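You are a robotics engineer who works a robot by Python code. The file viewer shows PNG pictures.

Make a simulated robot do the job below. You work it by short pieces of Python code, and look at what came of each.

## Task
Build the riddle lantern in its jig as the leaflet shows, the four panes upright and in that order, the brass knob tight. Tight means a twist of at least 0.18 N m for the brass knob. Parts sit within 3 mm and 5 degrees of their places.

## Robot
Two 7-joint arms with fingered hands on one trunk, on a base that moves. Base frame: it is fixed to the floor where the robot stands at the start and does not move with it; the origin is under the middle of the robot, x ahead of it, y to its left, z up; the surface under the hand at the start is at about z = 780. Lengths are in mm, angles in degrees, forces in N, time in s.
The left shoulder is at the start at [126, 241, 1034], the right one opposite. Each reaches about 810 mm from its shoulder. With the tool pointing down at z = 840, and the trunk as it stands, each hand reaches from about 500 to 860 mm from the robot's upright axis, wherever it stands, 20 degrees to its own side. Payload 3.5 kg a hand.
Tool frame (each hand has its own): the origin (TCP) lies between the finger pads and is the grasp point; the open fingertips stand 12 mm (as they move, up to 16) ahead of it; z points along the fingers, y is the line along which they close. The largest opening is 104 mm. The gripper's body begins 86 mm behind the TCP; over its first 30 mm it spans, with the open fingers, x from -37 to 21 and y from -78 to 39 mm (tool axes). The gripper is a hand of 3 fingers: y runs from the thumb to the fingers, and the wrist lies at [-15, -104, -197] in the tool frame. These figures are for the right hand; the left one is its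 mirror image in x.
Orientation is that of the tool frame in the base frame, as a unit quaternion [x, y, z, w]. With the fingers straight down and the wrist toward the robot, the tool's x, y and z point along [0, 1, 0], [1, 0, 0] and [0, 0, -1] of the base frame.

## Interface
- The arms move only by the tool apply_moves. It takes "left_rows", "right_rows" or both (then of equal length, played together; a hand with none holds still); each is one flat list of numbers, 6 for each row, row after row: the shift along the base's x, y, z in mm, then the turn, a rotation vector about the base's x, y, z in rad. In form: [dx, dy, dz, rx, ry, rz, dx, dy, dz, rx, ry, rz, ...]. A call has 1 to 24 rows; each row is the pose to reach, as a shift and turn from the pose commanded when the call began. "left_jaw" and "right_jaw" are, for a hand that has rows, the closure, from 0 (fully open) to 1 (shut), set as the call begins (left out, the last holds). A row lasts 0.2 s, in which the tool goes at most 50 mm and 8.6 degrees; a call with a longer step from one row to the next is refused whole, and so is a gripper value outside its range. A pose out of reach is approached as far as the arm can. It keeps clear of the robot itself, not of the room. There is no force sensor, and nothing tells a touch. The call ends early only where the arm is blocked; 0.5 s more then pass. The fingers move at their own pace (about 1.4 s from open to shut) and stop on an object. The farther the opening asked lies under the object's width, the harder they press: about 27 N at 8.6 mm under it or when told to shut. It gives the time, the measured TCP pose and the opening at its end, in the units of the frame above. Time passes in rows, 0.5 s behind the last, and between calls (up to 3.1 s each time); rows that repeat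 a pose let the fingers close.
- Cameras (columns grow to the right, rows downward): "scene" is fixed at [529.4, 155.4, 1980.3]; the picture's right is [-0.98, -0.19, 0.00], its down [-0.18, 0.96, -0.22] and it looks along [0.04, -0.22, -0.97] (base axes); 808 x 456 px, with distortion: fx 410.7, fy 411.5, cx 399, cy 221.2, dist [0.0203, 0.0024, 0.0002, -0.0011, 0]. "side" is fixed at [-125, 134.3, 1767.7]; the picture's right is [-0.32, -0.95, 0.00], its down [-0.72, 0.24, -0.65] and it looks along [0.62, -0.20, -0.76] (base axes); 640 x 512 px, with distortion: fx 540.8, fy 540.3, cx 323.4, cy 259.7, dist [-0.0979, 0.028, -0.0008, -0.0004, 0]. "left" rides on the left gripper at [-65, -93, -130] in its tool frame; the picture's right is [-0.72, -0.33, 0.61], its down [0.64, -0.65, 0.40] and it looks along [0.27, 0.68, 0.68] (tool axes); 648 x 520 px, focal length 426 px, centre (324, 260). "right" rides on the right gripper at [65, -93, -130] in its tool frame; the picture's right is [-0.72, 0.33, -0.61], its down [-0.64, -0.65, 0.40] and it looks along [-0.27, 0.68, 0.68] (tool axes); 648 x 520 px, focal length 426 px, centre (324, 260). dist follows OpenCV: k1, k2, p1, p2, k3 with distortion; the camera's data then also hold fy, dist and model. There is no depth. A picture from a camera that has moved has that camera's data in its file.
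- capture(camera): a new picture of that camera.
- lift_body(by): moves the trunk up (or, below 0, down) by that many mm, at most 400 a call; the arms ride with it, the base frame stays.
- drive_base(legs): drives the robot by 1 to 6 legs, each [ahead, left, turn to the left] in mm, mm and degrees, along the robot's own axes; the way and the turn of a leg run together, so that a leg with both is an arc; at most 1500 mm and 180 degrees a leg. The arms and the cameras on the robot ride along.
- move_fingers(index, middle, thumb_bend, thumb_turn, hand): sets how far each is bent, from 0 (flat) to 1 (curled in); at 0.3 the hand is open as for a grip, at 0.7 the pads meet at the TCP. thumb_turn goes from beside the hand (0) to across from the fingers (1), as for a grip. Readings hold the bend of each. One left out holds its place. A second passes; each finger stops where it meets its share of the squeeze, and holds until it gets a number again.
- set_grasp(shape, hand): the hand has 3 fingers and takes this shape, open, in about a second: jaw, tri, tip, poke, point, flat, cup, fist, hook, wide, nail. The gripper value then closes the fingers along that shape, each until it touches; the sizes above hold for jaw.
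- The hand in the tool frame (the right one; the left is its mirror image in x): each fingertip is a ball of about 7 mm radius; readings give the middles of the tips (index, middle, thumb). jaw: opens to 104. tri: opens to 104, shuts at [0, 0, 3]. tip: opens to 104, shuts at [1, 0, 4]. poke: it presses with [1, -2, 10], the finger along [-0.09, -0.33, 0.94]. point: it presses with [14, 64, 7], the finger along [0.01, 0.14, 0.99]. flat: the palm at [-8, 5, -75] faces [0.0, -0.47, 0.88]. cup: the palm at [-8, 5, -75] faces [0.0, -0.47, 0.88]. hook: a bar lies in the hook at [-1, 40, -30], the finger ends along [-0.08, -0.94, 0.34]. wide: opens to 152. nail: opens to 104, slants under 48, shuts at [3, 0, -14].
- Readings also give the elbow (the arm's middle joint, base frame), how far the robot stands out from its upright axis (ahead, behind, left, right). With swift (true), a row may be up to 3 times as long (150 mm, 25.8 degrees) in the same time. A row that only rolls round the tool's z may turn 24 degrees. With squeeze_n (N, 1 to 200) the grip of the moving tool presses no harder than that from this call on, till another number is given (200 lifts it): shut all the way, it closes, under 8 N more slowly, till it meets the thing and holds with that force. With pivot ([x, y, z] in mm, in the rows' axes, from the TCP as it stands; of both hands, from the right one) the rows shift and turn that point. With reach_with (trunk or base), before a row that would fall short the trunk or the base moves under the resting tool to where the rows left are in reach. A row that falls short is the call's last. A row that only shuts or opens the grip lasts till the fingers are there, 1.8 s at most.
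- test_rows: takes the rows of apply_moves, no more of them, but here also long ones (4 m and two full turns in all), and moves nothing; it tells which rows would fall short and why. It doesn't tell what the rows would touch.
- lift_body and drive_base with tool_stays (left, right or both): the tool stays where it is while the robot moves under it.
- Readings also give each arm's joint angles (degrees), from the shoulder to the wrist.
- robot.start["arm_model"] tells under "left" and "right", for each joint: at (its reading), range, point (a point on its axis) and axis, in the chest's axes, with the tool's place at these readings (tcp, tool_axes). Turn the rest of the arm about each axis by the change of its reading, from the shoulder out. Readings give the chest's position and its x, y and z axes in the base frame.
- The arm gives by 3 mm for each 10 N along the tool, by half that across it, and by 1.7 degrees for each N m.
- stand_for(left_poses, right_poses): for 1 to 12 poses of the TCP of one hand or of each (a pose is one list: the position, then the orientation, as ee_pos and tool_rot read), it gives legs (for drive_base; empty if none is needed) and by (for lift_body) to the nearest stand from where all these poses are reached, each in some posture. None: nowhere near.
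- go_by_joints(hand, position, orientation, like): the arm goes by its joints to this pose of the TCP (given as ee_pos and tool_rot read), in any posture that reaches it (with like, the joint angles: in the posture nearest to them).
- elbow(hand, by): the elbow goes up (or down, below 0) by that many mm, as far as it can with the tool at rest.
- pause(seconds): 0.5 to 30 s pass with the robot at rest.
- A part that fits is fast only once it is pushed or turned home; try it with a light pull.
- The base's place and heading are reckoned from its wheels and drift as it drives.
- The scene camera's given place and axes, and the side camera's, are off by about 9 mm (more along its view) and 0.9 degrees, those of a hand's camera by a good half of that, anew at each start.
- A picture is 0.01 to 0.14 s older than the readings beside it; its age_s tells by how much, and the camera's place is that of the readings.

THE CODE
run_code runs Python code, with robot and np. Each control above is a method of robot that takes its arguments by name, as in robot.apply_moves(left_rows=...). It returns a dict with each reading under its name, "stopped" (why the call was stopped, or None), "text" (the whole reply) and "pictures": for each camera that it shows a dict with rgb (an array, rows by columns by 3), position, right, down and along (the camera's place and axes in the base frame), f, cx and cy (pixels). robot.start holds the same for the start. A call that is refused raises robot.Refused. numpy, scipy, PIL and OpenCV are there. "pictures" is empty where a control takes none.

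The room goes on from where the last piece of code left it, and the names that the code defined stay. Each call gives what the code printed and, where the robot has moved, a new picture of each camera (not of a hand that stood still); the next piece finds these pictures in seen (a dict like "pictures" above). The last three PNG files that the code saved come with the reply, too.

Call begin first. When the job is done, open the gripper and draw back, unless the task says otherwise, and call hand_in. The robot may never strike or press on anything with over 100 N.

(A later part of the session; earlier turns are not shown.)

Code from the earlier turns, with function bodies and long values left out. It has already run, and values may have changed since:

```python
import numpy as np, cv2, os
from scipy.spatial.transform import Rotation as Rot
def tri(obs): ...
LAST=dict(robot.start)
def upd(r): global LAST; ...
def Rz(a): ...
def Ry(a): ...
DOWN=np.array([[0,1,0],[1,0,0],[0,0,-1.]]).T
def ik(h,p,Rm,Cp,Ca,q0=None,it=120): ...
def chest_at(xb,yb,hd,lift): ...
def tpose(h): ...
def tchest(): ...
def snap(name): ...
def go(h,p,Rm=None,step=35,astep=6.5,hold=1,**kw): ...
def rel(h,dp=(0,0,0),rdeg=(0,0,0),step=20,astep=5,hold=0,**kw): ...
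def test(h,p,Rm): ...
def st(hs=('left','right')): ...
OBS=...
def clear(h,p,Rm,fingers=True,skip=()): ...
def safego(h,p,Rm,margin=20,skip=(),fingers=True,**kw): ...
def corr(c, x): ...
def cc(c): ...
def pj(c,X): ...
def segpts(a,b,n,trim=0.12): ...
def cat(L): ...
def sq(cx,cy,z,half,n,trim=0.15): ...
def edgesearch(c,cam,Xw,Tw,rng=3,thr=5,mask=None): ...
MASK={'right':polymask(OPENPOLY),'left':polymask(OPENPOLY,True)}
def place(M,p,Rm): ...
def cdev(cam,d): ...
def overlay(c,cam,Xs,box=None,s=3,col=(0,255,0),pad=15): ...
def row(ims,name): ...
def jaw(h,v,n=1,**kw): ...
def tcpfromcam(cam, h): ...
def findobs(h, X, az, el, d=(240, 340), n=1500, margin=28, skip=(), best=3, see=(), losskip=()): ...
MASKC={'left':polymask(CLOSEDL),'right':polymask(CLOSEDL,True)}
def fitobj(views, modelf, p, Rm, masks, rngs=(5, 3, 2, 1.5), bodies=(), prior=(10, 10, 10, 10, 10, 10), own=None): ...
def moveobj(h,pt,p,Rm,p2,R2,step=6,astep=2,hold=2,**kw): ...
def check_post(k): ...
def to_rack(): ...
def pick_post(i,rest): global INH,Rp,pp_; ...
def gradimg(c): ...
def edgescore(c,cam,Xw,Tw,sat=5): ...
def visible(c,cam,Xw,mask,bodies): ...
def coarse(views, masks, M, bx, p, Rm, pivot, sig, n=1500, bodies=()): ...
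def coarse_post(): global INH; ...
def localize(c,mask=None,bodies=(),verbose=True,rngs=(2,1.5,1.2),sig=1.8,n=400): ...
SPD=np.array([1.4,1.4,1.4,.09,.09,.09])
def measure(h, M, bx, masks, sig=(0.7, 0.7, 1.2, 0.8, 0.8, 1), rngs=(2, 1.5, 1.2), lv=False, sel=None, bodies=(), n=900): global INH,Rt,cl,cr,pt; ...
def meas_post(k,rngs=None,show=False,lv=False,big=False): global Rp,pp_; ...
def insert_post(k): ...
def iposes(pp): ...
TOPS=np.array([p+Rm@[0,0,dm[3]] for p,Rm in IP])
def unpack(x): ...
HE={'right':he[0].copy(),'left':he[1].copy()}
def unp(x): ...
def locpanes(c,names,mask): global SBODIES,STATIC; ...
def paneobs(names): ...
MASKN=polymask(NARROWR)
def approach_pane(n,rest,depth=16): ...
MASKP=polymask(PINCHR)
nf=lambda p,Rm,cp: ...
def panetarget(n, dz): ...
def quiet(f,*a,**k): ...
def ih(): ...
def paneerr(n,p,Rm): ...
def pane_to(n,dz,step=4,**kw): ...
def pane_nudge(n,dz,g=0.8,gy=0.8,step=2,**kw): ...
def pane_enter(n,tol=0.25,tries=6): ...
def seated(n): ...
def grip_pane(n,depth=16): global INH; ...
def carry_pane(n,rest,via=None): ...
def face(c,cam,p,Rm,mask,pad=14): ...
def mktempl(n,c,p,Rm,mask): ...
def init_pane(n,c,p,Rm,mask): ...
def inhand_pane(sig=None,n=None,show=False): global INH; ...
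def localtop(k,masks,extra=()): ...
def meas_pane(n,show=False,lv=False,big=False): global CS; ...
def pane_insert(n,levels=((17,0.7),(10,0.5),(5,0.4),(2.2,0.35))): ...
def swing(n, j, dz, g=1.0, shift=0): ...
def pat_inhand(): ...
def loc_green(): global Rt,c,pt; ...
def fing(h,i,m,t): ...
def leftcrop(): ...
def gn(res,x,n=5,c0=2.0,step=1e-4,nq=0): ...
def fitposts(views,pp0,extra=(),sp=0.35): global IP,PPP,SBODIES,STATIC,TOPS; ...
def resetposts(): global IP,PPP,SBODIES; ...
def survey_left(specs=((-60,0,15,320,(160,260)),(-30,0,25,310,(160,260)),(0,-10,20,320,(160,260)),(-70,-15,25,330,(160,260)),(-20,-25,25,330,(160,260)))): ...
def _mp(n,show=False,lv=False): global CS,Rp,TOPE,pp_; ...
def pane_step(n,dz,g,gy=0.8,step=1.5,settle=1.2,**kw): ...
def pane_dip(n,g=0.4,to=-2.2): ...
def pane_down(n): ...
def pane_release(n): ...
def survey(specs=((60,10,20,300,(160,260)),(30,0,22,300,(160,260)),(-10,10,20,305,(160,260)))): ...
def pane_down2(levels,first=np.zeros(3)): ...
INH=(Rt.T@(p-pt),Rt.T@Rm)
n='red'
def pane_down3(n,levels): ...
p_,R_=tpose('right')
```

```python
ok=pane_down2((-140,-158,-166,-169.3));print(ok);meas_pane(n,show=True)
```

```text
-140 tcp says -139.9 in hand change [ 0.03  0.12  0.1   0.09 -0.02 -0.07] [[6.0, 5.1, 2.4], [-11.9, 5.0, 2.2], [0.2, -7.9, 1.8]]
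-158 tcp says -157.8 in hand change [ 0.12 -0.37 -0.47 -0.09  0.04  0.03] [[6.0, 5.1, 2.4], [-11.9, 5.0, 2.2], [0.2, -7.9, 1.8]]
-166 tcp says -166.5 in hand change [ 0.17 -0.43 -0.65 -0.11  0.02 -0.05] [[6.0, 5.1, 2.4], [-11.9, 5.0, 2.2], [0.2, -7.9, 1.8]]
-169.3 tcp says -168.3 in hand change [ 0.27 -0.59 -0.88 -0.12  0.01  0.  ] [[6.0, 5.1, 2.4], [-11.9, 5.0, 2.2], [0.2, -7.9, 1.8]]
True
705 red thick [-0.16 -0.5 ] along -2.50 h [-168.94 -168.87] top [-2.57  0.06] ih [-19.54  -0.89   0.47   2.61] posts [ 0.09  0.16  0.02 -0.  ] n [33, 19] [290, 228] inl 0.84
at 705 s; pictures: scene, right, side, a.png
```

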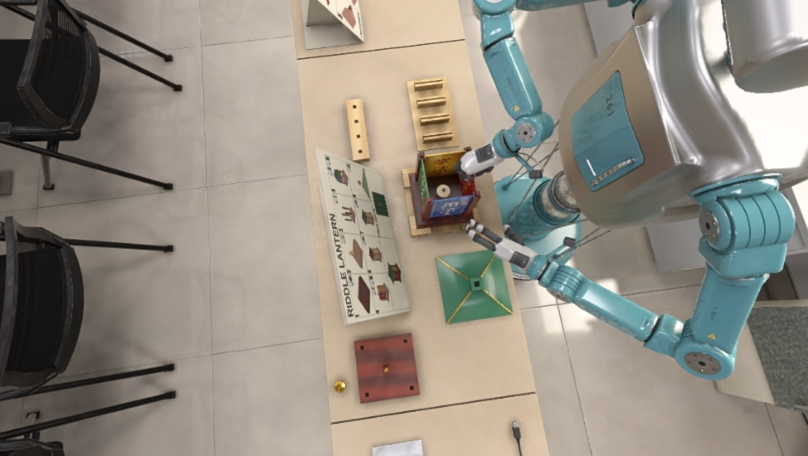

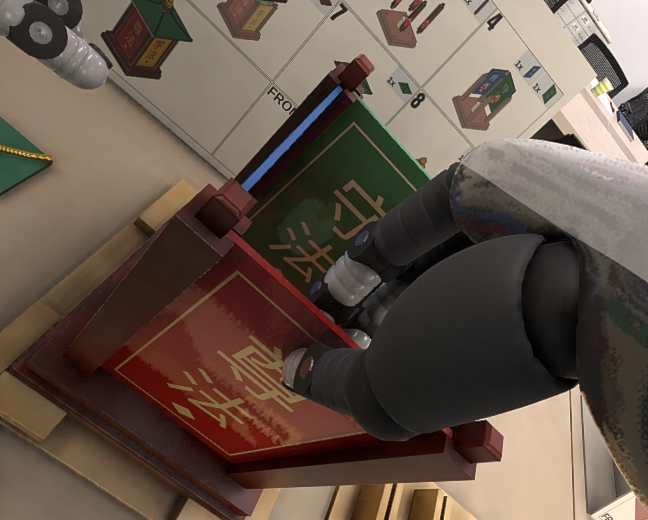

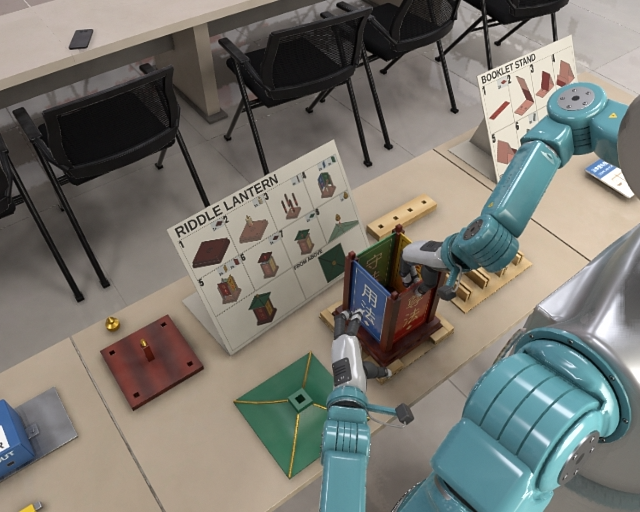

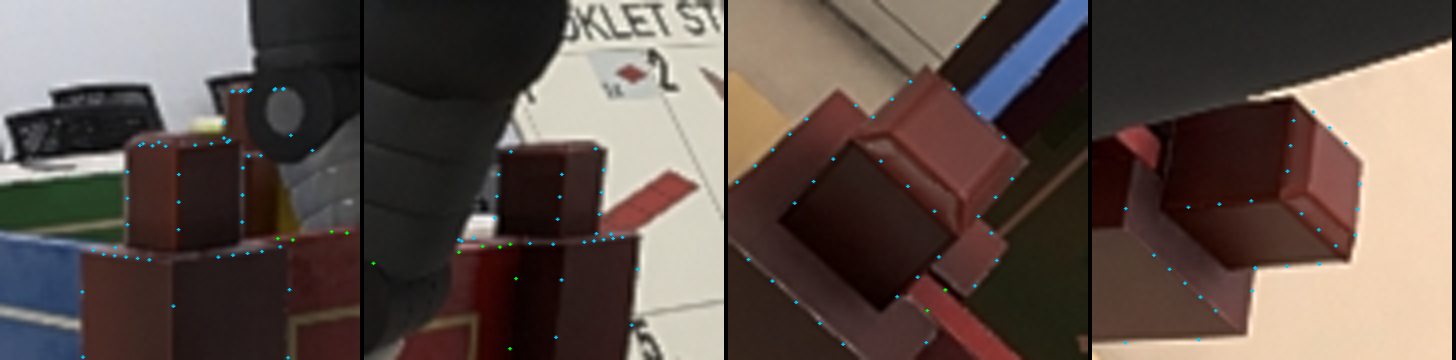

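```python
pane_release(n)
print(safego('left',[300,-140,1000],tpose('left')[1],margin=20))
print(safego('right',[340,-400,1110],Rz(10)@DOWN,fingers=False))
V=survey(((-10,10,20,305,(160,260)),(30,0,22,300,(160,260)),(60,10,20,300,(160,260))));print(TOPS)
```

```text
(0.6, 0.6, 0.6) gap 27.8 [[6.0, 20.0, 4.0], [-12.4, 20.1, 4.4], [-2.9, -21.2, 2.2]] [0.6, 0.6, 0.59, 1.0]
True
True
3 views
[[ 0.16  0.12  0.06 -0.01 -0.01]
 [ 0.33 -0.22  0.04 -0.05 -2.58]
 [ 0.4  -0.3   0.09  0.06 -0.12]
 [ 0.26  0.12  0.08 -0.05 -0.04]]
inl 0.90
cam dev [ 0.52 -0.13  0.17]
[[ 313.08 -291.58  990.57]
 [ 433.12 -290.6   990.57]
 [ 434.76 -410.82  990.57]
 [ 314.32 -411.62  990.57]]
at 716 s; pictures: scene, right, left, side, a.png
```

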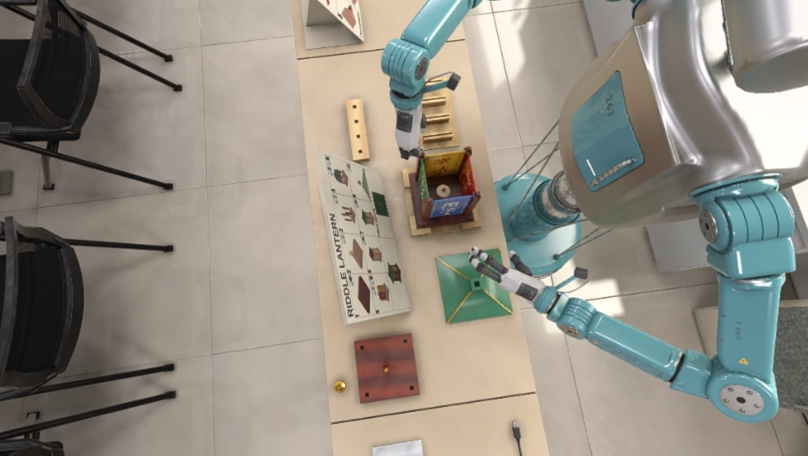

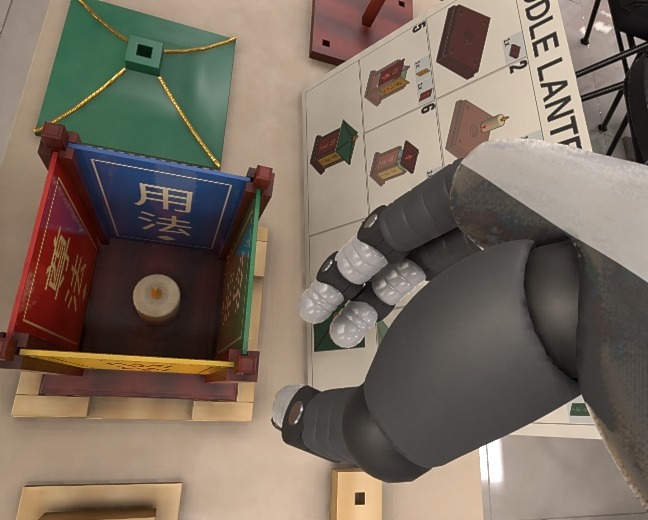

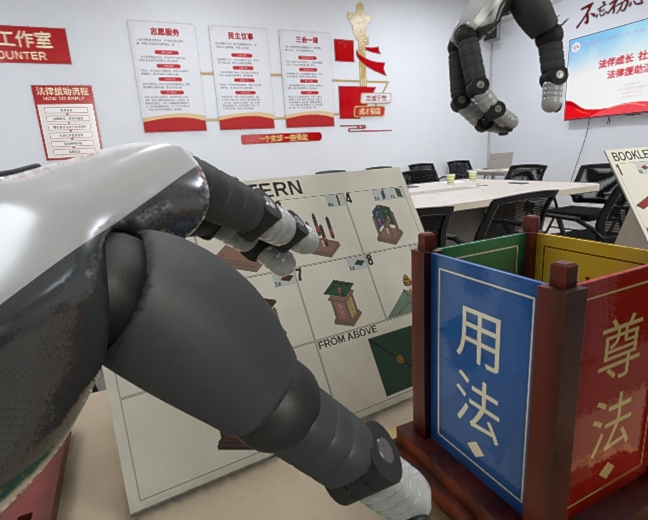

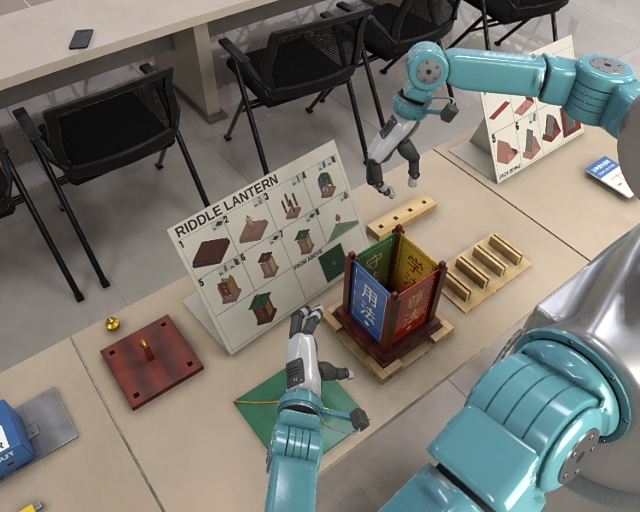

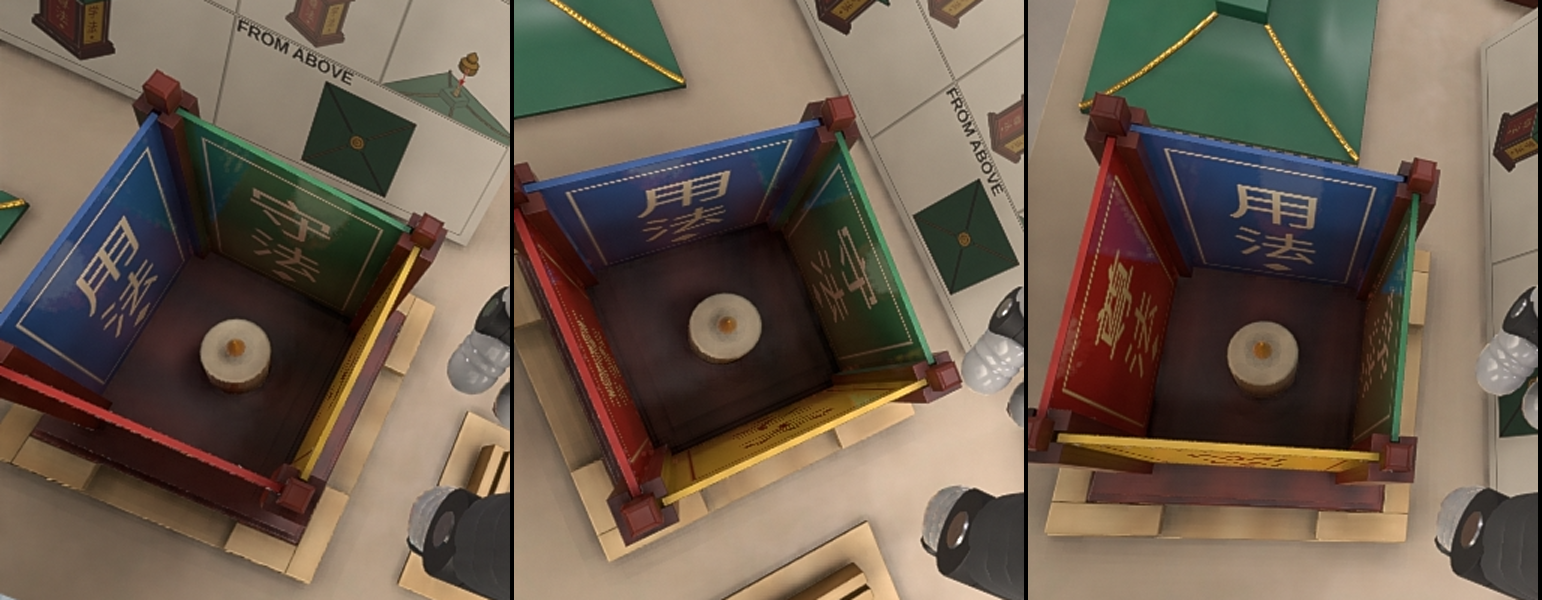

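```python
print(tchest())
st()
```

```text
(array([ -43.43, -342.86, 1317.8 ]), array([[ 1.  , -0.01,  0.06],
       [ 0.01,  1.  ,  0.  ],
       [-0.06,  0.  ,  1.  ]]))
left T [ 301.31 -140.55  998.5 ] rpy [-47.28 -29.04  -5.12] gap 100.4 q [-13.7, 66.6, -26.1, 118.0, 34.4, 12.8, 51.6] elb [ -42.83  169.62 1182.4 ]
right T [ 444.95 -410.04 1096.2 ] rpy [10.8  19.73 63.7 ] gap 26.9 q [90.2, 19.1, -85.7, 67.9, 99.3, -77.2, -10.7] elb [ 272.58 -651.68 1304.2 ]
at 716 s; pictures: none, as the robot has not moved
```

```python
def tab(h,poses,stands):
    for s in stands:
        Cp_,Ca_=chest_at(*s);out=[]
        for nm,p,Rm in poses:
            best=None
            for q0 in ([60,35,-30,90,50,-80,20],[40,40,-60,80,40,-40,0],[70,50,-70,90,90,-60,-40]):
                q,e,m,pts=ik(h,p,Rm,Cp_,Ca_,q0,it=80)
                sc=(e>1.5,-m if e<=1.5 else e)
                if best is None or sc<best[0]: best=(sc,q,e,m,pts)
            out.append('%s:%s'%(nm,('m%.0f/q4=%.0f'%(best[3],best[1][3]) if best[2]<1.5 else 'X%.0f'%best[2])))
        print(s,' '.join(out))
poses=[('plate0',[600,105,825],Rz(0)@DOWN),('plate-90',[600,105,825],Rz(-90)@DOWN),('plate0up',[600,105,950],Rz(0)@DOWN),('knob',[735,140,800],Rz(15)@DOWN),('knob25',[735,140,800],Rz(15)@Ry(-25)@DOWN),('top-90',[374,-351,1040],Rz(-90)@DOWN),('top0',[374,-351,1040],Rz(0)@DOWN),('roof0',[328,-78,822],Rz(0)@DOWN),('roof-90',[328,-78,822],Rz(-90)@DOWN)]
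tab('left',poses,[(-66,-342,0.3,l) for l in (-100,0,60,120,180,250,350)])
```

```text
(-66, -342, 0.3, -100) plate0:m53/q4=78 plate-90:X37 plate0up:m37/q4=73 knob:X180 knob25:m48/q4=50 top-90:m33/q4=101 top0:m20/q4=112 roof0:X107 roof-90:m17/q4=127
(-66, -342, 0.3, 0) plate0:m53/q4=78 plate-90:X37 plate0up:m37/q4=73 knob:X180 knob25:m48/q4=50 top-90:m33/q4=101 top0:m20/q4=112 roof0:X107 roof-90:m17/q4=127
(-66, -342, 0.3, 60) plate0:m62/q4=68 plate-90:X1084 plate0up:m46/q4=69 knob:X263 knob25:m9/q4=11 top-90:m37/q4=103 top0:m24/q4=115 roof0:X49 roof-90:m24/q4=120
(-66, -342, 0.3, 120) plate0:m50/q4=52 plate-90:X995 plate0up:m54/q4=61 knob:X320 knob25:X42 top-90:m41/q4=102 top0:m25/q4=116 roof0:m4/q4=140 roof-90:m33/q4=111
(-66, -342, 0.3, 180) plate0:m25/q4=27 plate-90:X142 plate0up:m49/q4=51 knob:X348 knob25:X78 top-90:m44/q4=100 top0:m23/q4=116 roof0:m15/q4=129 roof-90:m44/q4=100
(-66, -342, 0.3, 250) plate0:X45 plate-90:X633 plate0up:m24/q4=26 knob:X388 knob25:X185 top-90:m47/q4=94 top0:m20/q4=111 roof0:m30/q4=114 roof-90:m60/q4=84
(-66, -342, 0.3, 350) plate0:X230 plate-90:X381 plate0up:X117 knob:X375 knob25:X318 top-90:m44/q4=83 top0:m24/q4=101 roof0:m54/q4=90 roof-90:m52/q4=54
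at 716 s; pictures: none, as the robot has not moved
```

```python
OBS['lantern']=((300,-425,821),(448,-277,1008))
print(safego('right',[440,-620,1170],Rz(60)@Ry(-10)@DOWN,fingers=False))
print(safego('left',[380,-20,1160],Rz(-10)@Ry(-10)@DOWN))
upd(robot.lift_body(by=-160));st();print(tchest())
```

```text
residual right [ 0.93 -1.23 -2.1 ] [-0.06  0.22 -0.21]
True
True
left T [378.5  -21.55 999.9 ] rpy [ -0.21 -10.15  -9.87] gap 100.4 q [8.3, 81.3, 9.6, 137.8, 61.3, -64.4, 40.6] elb [  37.65  194.66 1117.2 ]
right T [ 438.31 -619.46 1012.3 ] rpy [ -0.29 -10.06  60.24] gap 26.9 q [59.8, 64.5, -33.0, 104.2, 101.4, -71.5, -29.8] elb [ 144.79 -848.29 1084.7 ]
(array([  -5.04, -342.9 , 1162.  ]), array([[ 0.99, -0.01,  0.16],
       [ 0.01,  1.  ,  0.  ],
       [-0.16, -0.  ,  0.99]]))
at 722 s; pictures: scene, right, left, side
```

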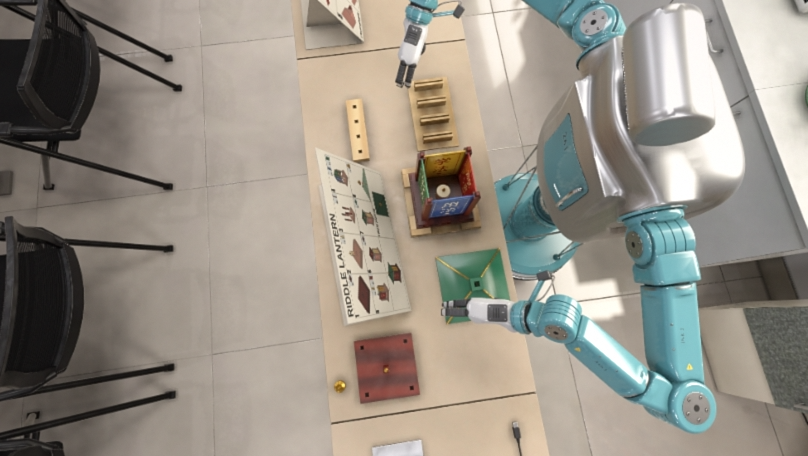

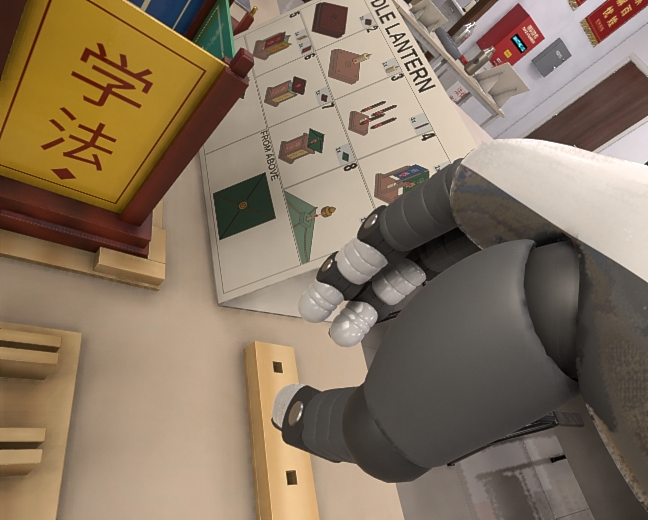

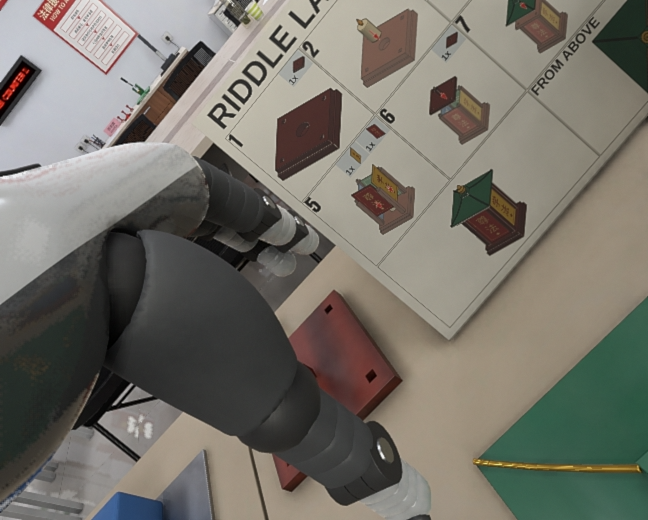

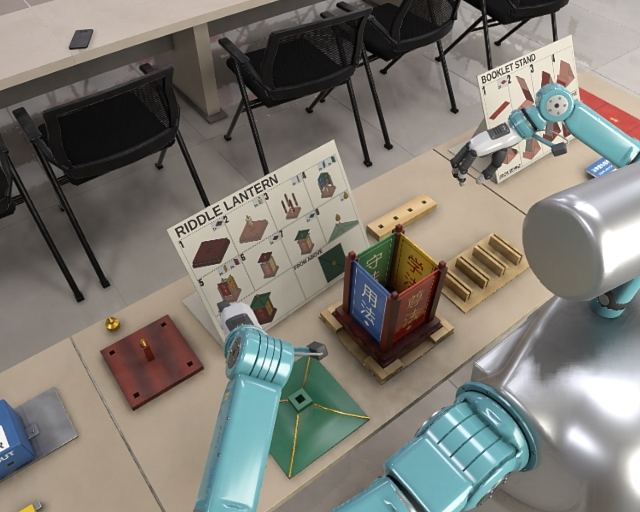

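```python
OBS['signs']=((500,255,750),(790,900,960));OBS['knob']=((710,115,750),(760,165,830))
TV=[]
X=np.array([600,105,815.])
for az,el,d in (((170,200),(15,25),(210,260)),((140,160),(35,50),(230,280)),((200,230),(35,50),(230,280)),((150,200),(60,75),(230,290))):
    see=[X+[a*70,b*70,-20] for a in (-1,1) for b in (-1,1)]+[X+[0,0,55]] if el[0]>20 else [X+[0,0,55],X-[0,0,30]]
    o=quiet(findobs,'left',X,az,el,d=d,n=2500,margin=25,best=3,see=see,losskip=('top',))
    for p,Rm in o:
        if quiet(safego,'left',p,Rm,hold=3): TV.append(snap('left'));print(az,el,'ok',p);break
    else: print(az,el,'none',len(o))
row([c['rgb'][:,280:] for c in TV],'a.png')
```

```text
(170, 200) (15, 25) ok [518.57 166.09 886.02]
(140, 160) (35, 50) none 3
(200, 230) (35, 50) ok [517.6  138.07 941.77]
(150, 200) (60, 75) ok [585.46 150.17 948.25]
at 728 s; pictures: scene, left, side, a.png
```

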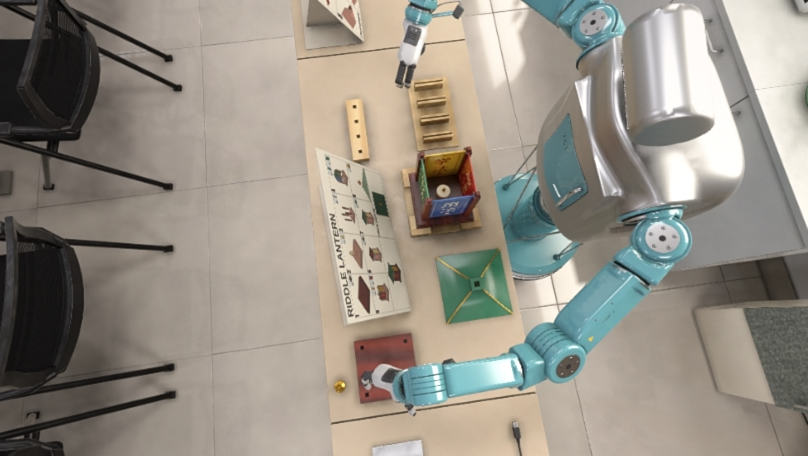

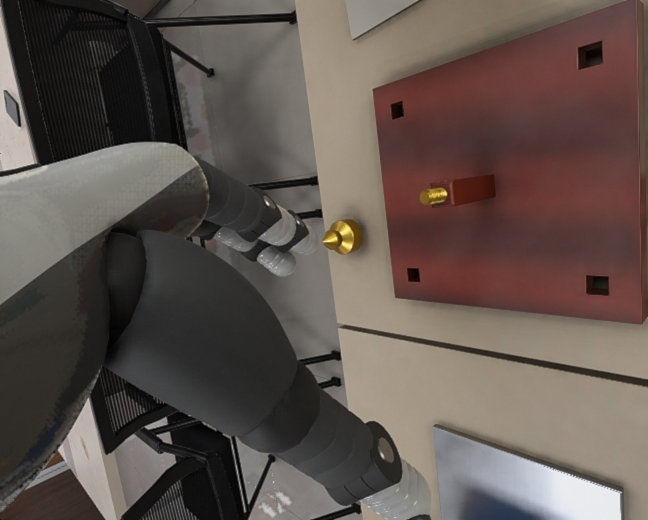

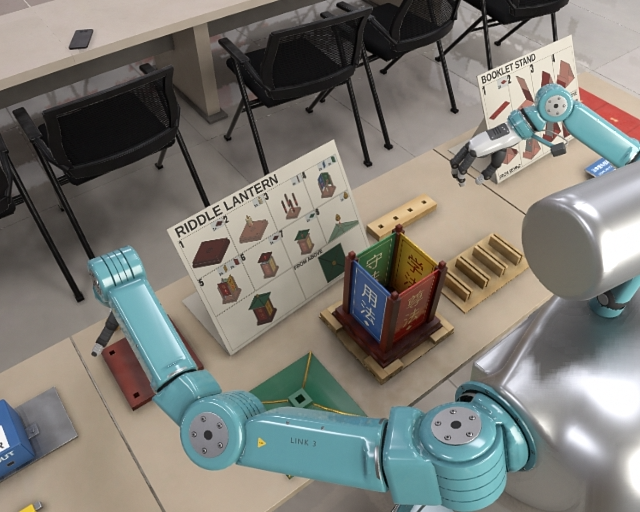

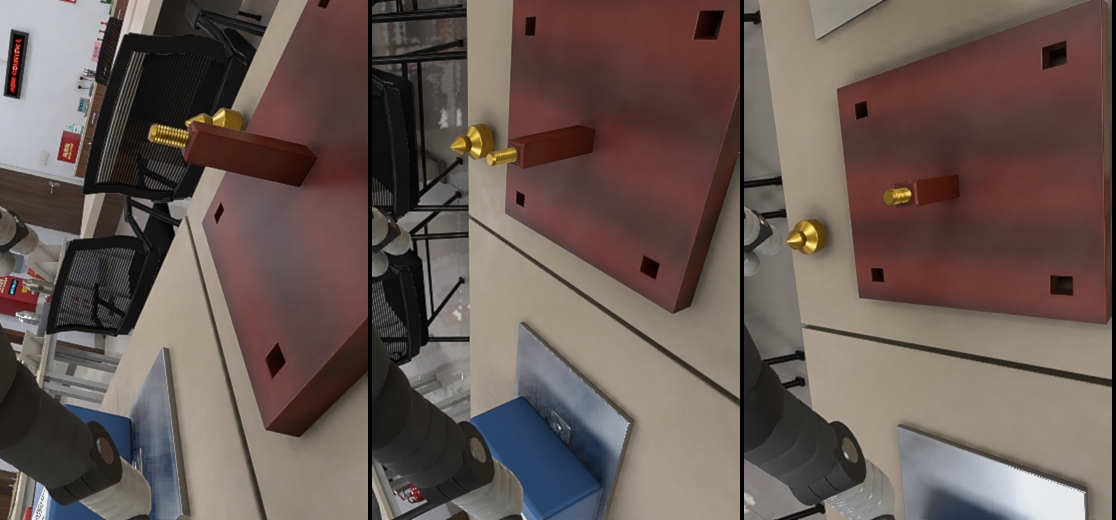

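```python
c0,c1,c2=[cc(c) for c in TV]
print(tri([(c1,(438,26)),(c2,(397,109))]),tri([(c0,(499,212)),(c1,(428,199)),(c2,(413,275))]),tri([(c0,(556,361)),(c1,(558,267)),(c2,(597,285))]),tri([(c1,(616,25)),(c2,(590,55))]),tri([(c0,(431,134)),(c1,(399,159)),(c2,(426,197))]),sep='\n')
print(tri([(c0,(546,429)),(c1,(582,312)),(c2,(643,323))]),tri([(c0,(579,436)),(c1,(598,305))]),tri([(c1,(359,145)),(c2,(323,241))]))
row([cv2.resize(TV[0]['rgb'][90:210,415:615],None,fx=4,fy=4,interpolation=cv2.INTER_CUBIC),cv2.resize(TV[1]['rgb'][100:220,345:515],None,fx=4,fy=4,interpolation=cv2.INTER_CUBIC)],'a.png')
```

```text
(array([650.95,  40.77, 796.05]), [array([-0.5, -0.8]), array([0.5, 0.6])])
(array([651.05, 160.46, 795.47]), [array([-0.1,  1.2]), array([-0.5, -0.6]), array([ 0.1, -0.3])])
(array([531.17, 159.42, 795.04]), [array([0.5, 0.8]), array([-1. , -0.4]), array([ 0.4, -0. ])])
(array([532.06,  40.1 , 795.12]), [array([-0.4, -0.7]), array([0.5, 0.5])])
(array([590.39, 100.37, 862.87]), [array([ 0.7, -0.9]), array([-0.7,  0.3]), array([0.7, 0.4])])
(array([510.97, 177.64, 795.52]), [array([0.9, 1.8]), array([-1.4,  0.1]), array([-0.3, -0.9])]) (array([510.49, 176.43, 783.47]), [array([-0.1,  1.2]), array([-0.5, -0.7])]) (array([721.19, 130.66, 817.72]), [array([0.2, 0.3]), array([-0.2, -0.3])])
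at 728 s; pictures: a.png
```

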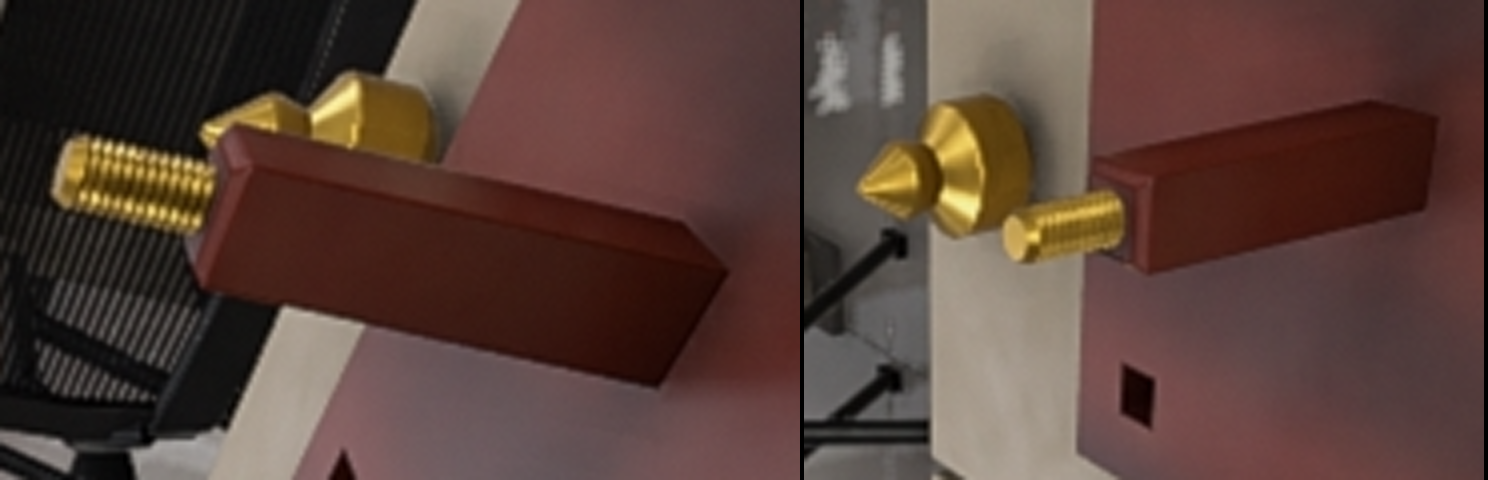

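```python
def platemodel(D,bottom=True):
    S,t,h,w,H,pit=D;L=[sq(0,0,0,S/2,22,0.05),sq(0,0,0,w/2,3,0.2),sq(0,0,H,w/2,3,0.2)]
    if bottom: L.append(sq(0,0,-t,S/2,22,0.05))
    for a in (-1,1):
        for b in (-1,1):
            L+=[sq(a*pit/2,b*pit/2,0,h/2,4,0.2),segpts((a*w/2,b*w/2,0),(a*w/2,b*w/2,H),12,0.06),segpts((a*S/2,b*S/2,0),(a*S/2,b*S/2,-t),3,0.25)]
    return cat(L)
def platebox(D):
    S,t,h,w,H,pit=D;return np.array([[[-S/2,-S/2,-t],[S/2,S/2,0]],[[-w/2,-w/2,0],[w/2,w/2,H+1.5]],[[-3.5,-3.5,H],[3.5,3.5,68]]])
x=np.r_[591.2,100.2,795.3,0.4,157,13.5,10.6,13.5,50,120,np.zeros(18)]
cam0=[corr(c,HE['left']) for c in TV]
for rng in (7,5,3,2,1.5):
    po=lambda x:(x[:3],Rz(x[3]));cams=lambda x:[cdev(c0,d) for c0,d in zip(cam0,x[10:].reshape(-1,6))]
    Xw,Tw=place(platemodel(x[4:10]),*po(x));E=[]
    for c,cam in zip(TV,cams(x)):
        q,n_,ok=edgesearch(c,cam,Xw,Tw,rng=rng,mask=MASK['left'],thr=4);E.append((q,n_,ok&visible(c,cam,Xw,MASK['left'],[(platebox(x[4:10]),*po(x))])))
    def res(x):
        Xw=place(platemodel(x[4:10]),*po(x))[0]
        return np.concatenate([((pj(cam,Xw[ok])-q[ok])*n_[ok]).sum(1)/0.4 for cam,(q,n_,ok) in zip(cams(x),E)]+[(x[10:].reshape(-1,6)/SPD).ravel(),[(x[9]-120)/0.02]])
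    x,sd_,r0=gn(res,x,3,c0=max(1.5,rng),nq=19)
print(x[:10],sd_[:10],x[10:].reshape(-1,6),(np.abs(r0)<1.5).mean(),sep='\n')
TD=x[4:10].copy();TP0=po(x);TM=platemodel(TD);TBX=platebox(TD)
for c,cam in zip(TV,cams(x)): c['fit']=cam
Xw=place(TM,*TP0)[0]
row([overlay(c,cc(c),[Xw[e[2]]],box=(340,0,648,450),s=1.7) for c,e in zip(TV,E)],'a.png')
```

```text
[592.2  100.72 794.26   0.4  159.6   14.02  10.6   13.86  50.93 120.  ]
[0.82 0.83 0.82 0.06 0.07 0.08 0.04 0.04 0.09 0.02]
[[ 0.32  0.3  -0.99  0.05 -0.04 -0.2 ]
 [-1.04 -0.22  0.25 -0.01 -0.19 -0.13]
 [ 0.24  0.45  0.52 -0.    0.   -0.06]]
0.9755639097744361
at 728 s; pictures: a.png
```

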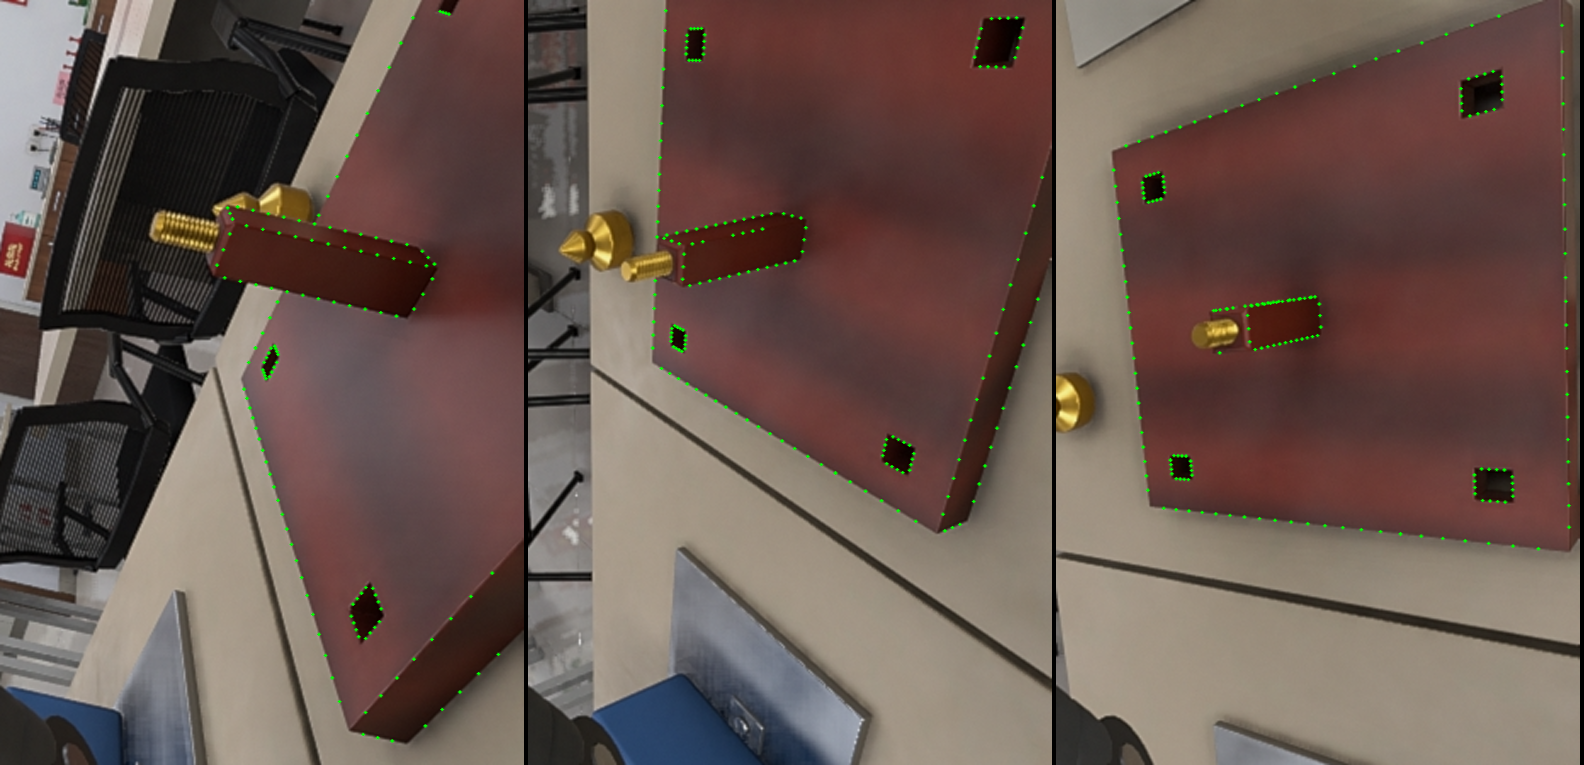

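```python
Rg=TP0[1]@DOWN;GOFF=np.array([2.0,-0.5,0]);tgt=TP0[0]+[0,0,38]-Rg@GOFF
print(test('left',tgt,Rg)[:200])
print(safego('left',tgt+[0,0,95],Rg,margin=15))
jaw('left',0.55,n=3,squeeze_n=12)
go('left',tgt+[0,0,55],Rg,step=15,hold=2)
tf=lambda p,Rm,cp:place(TM,p,Rm)
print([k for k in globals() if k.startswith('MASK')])
c=snap('left');row([np.where(m[...,None],c['rgb']//2+np.uint8([100,0,0]),c['rgb']) for m in (MASK['left'],MASKC['left'])],'a.png');st()
```

```text
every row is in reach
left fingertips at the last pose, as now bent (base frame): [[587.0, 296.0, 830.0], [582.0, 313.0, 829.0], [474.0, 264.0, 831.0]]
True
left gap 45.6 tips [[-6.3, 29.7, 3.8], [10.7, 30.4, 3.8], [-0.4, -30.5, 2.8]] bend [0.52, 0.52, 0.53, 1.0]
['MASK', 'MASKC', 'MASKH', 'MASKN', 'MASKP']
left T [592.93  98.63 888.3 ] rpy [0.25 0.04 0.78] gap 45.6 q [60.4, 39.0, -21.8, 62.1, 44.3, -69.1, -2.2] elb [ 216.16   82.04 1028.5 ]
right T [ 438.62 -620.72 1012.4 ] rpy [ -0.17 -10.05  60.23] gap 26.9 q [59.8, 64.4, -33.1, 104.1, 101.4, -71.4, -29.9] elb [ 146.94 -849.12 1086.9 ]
at 733 s; pictures: scene, left, side, a.png
```

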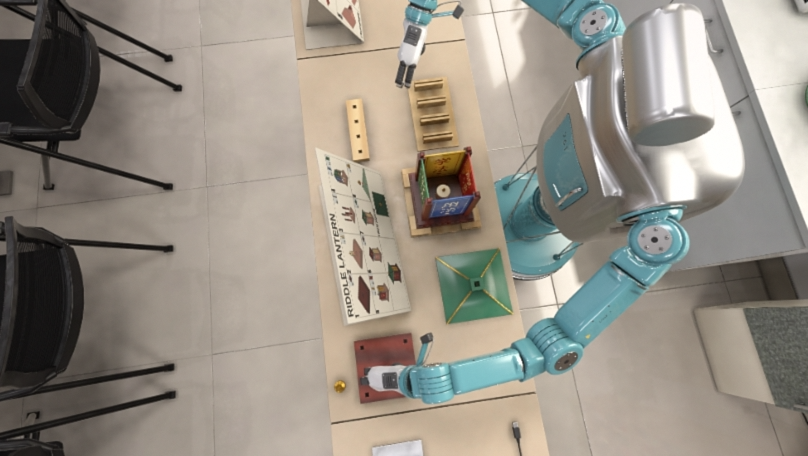

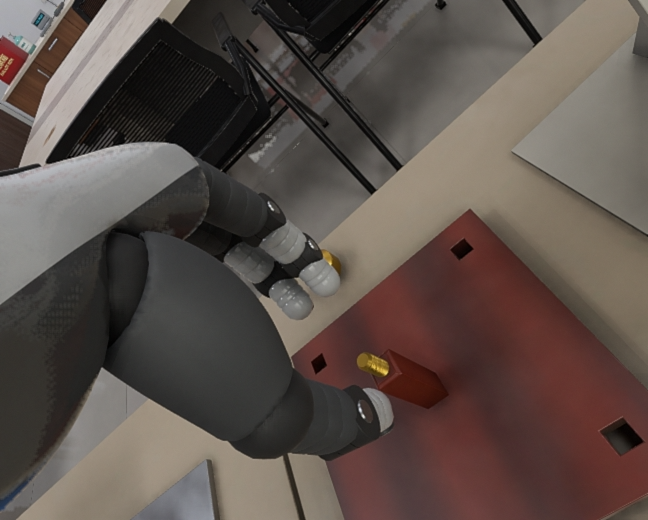

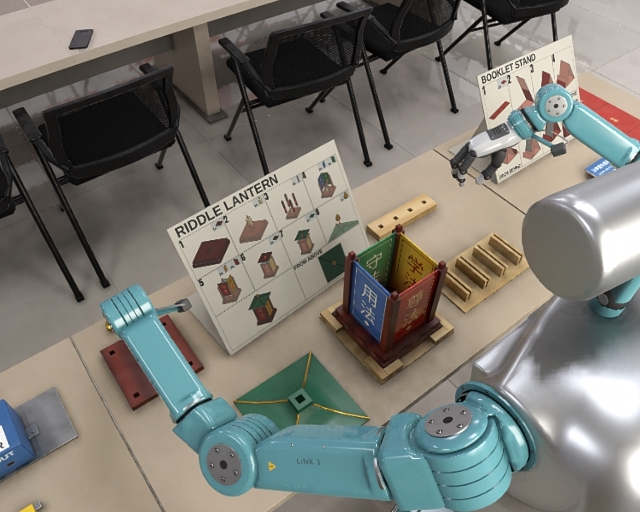

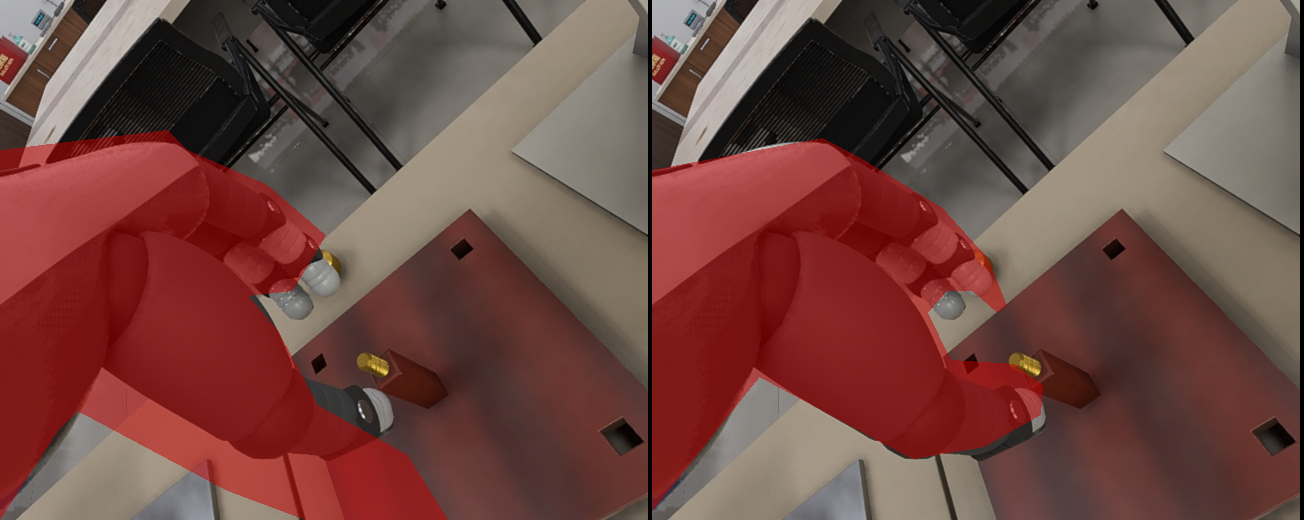

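```python
MASKL=cv2.dilate((MASKN[:,::-1]|MASKP[:,::-1]|MASKC['left']).astype(np.uint8),np.ones((5,5)))>0
def seeobj(h,modelf,bx,p,Rm,mask,rngs=(5,3,2,1.5),prior=(5,5,5,1,1,2)):
    c=snap(h);c['fit']=corr(c,HE[h]);pt,Rt=tcpfromcam(cc(c),h)
    p,Rm=fitobj([c],modelf,p,Rm,[mask],rngs=rngs,own=bx,prior=prior);return c,pt,Rt,p,Rm
c,pt,Rt,p,Rm=seeobj('left',tf,TBX,*TP0,MASKL);print(p,Rot.from_matrix(Rm).as_euler('xyz',degrees=True))
Rg=Rm@DOWN;moveobj('left',pt,pt,Rt,p+Rm@[0,0,38]-Rg@GOFF,Rg,step=10)
c,pt,Rt,p,Rm=seeobj('left',tf,TBX,p,Rm,MASKL);print(p,'in tool',Rt.T@(p-pt),Rot.from_matrix(Rt.T@Rm@DOWN).as_euler('xyz',degrees=True))
row([overlay(c,cc(c),[tf(p,Rm,0)[0][fitobj.E[0][2]],np.array(LAST['left_fingertips'])@Rt.T+pt],box=(200,120,648,520),s=2)],'a.png')
```

```text
fit n [np.int64(101)] inl 96 sd [0.05 0.03 0.13 0.08 0.09 0.04]
[591.69 101.58 795.37] [-0.15  0.17  0.57]
 fit n [np.int64(80)] inl 70 sd [0.06 0.03 0.12 0.11 0.1  0.03]
[592.23 101.75 795.16] in tool [ 1.42  0.35 37.93] [0.35 0.04 0.18]
at 735 s; pictures: scene, left, side, a.png
```

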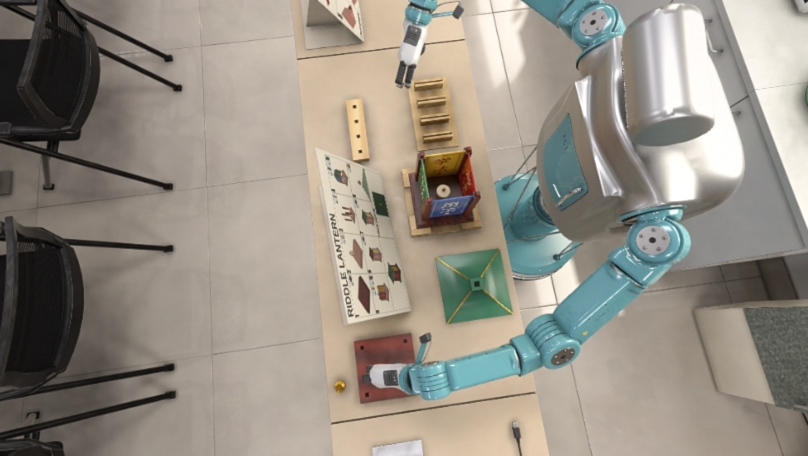

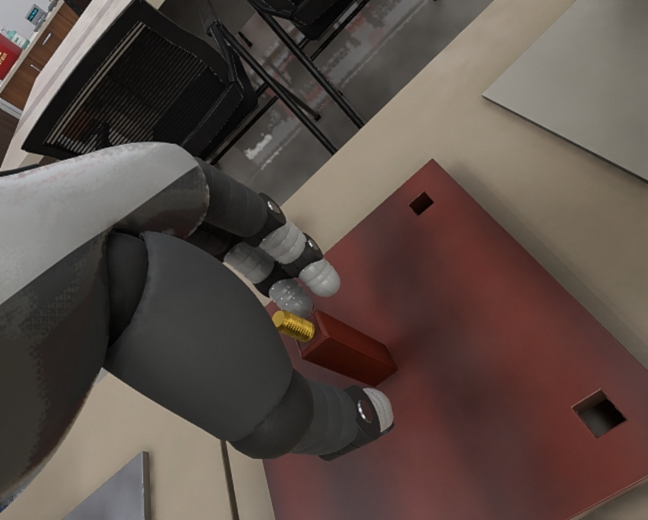

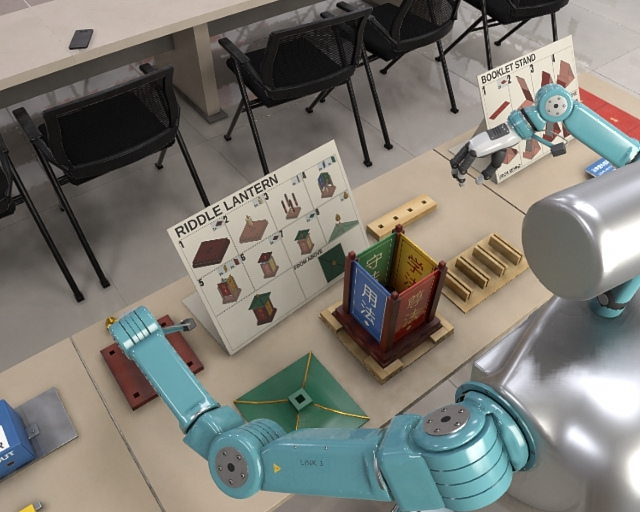

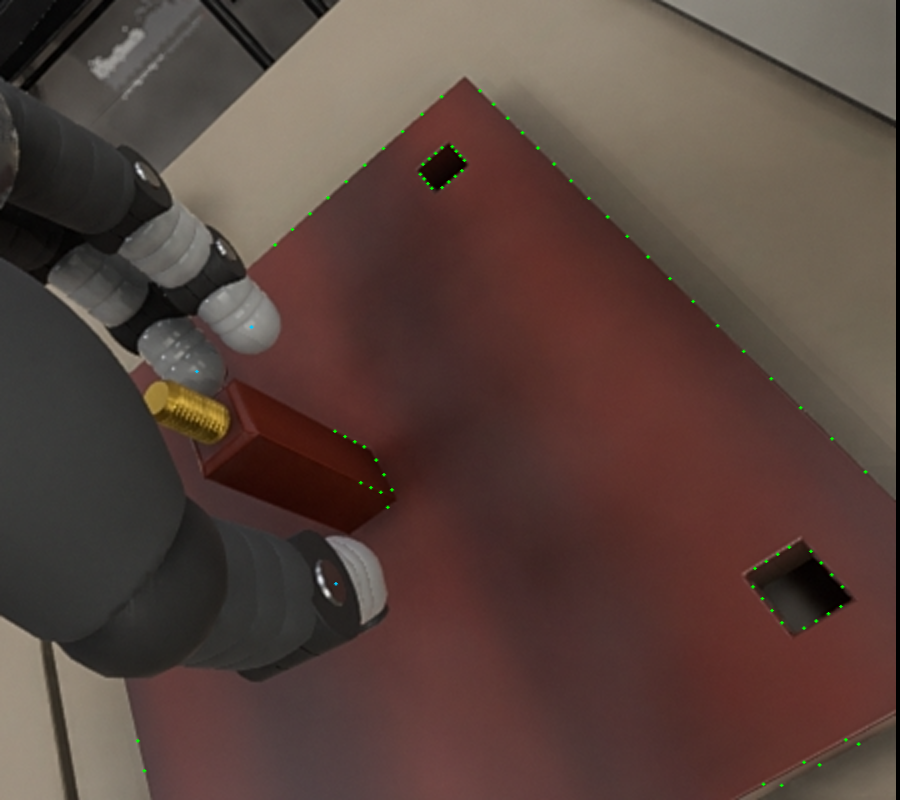

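```python
def inh(h,modelf,bx,mask,rngs=(5,3,2,1.5),prior=(5,5,5,3,3,5)):
    global INH,cH
    c=snap(h);c['fit']=corr(c,HE[h]);pt,Rt=tcpfromcam(cc(c),h)
    p,Rm=quiet(fitobj,[c],modelf,pt+Rt@INH[0],Rt@INH[1],[mask],rngs=rngs,own=bx,prior=prior);INH=(Rt.T@(p-pt),Rt.T@Rm);cH=c
    print('obj',p,Rot.from_matrix(Rm).as_euler('xyz',degrees=True),'in tool',INH[0],Rot.from_matrix(INH[1]@DOWN).as_euler('xyz',degrees=True),'n',fitobj.E[0][2].sum());return p,Rm
INH=(Rt.T@(p-pt),Rt.T@Rm)
jaw('left',1,n=10,squeeze_n=6);inh('left',tf,TBX,MASKL,rngs=(9,5,3,2,1.5))
jaw('left',1,n=5,squeeze_n=15);inh('left',tf,TBX,MASKL,rngs=(9,5,3,2,1.5))
rel('left',(0,0,10),step=2.5,hold=5);p,Rm=inh('left',tf,TBX,MASKL,rngs=(9,5,3,2,1.5));print(LAST['left_fingertips'])
row([overlay(cH,cc(cH),[tf(p,Rm,0)[0][fitobj.E[0][2]]],box=(200,120,648,520),s=2)],'a.png')
```

```text
left gap 7.4 tips [[-6.0, 7.9, 3.1], [11.1, 12.7, 3.7], [-0.1, -12.2, 3.7]] bend [0.7, 0.65, 0.67, 1.0]
obj [592.91 102.17 795.16] [-0.22  0.16  1.11] in tool [ 1.88  1.02 37.92] [ 0.35 -0.   -0.45] n 79
left gap 5.8 tips [[-6.0, 7.5, 3.3], [12.2, 11.8, 4.3], [-0.1, -11.2, 3.0]] bend [0.7, 0.66, 0.68, 1.0]
obj [593.44 101.06 794.96] [-0.32  0.18  1.29] in tool [ 2.22  1.04 38.06] [ 0.42  0.02 -0.75] n 80
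obj [592.83 103.72 799.73] [-0.58 -0.75  2.24] in tool [ 2.31  0.84 41.97] [-0.59 -0.33 -1.55] n 21
[[-7.0, 8.4, 4.1], [11.4, 11.8, 3.8], [-2.6, -9.7, 2.7]]
at 742 s; pictures: scene, left, side, a.png
```

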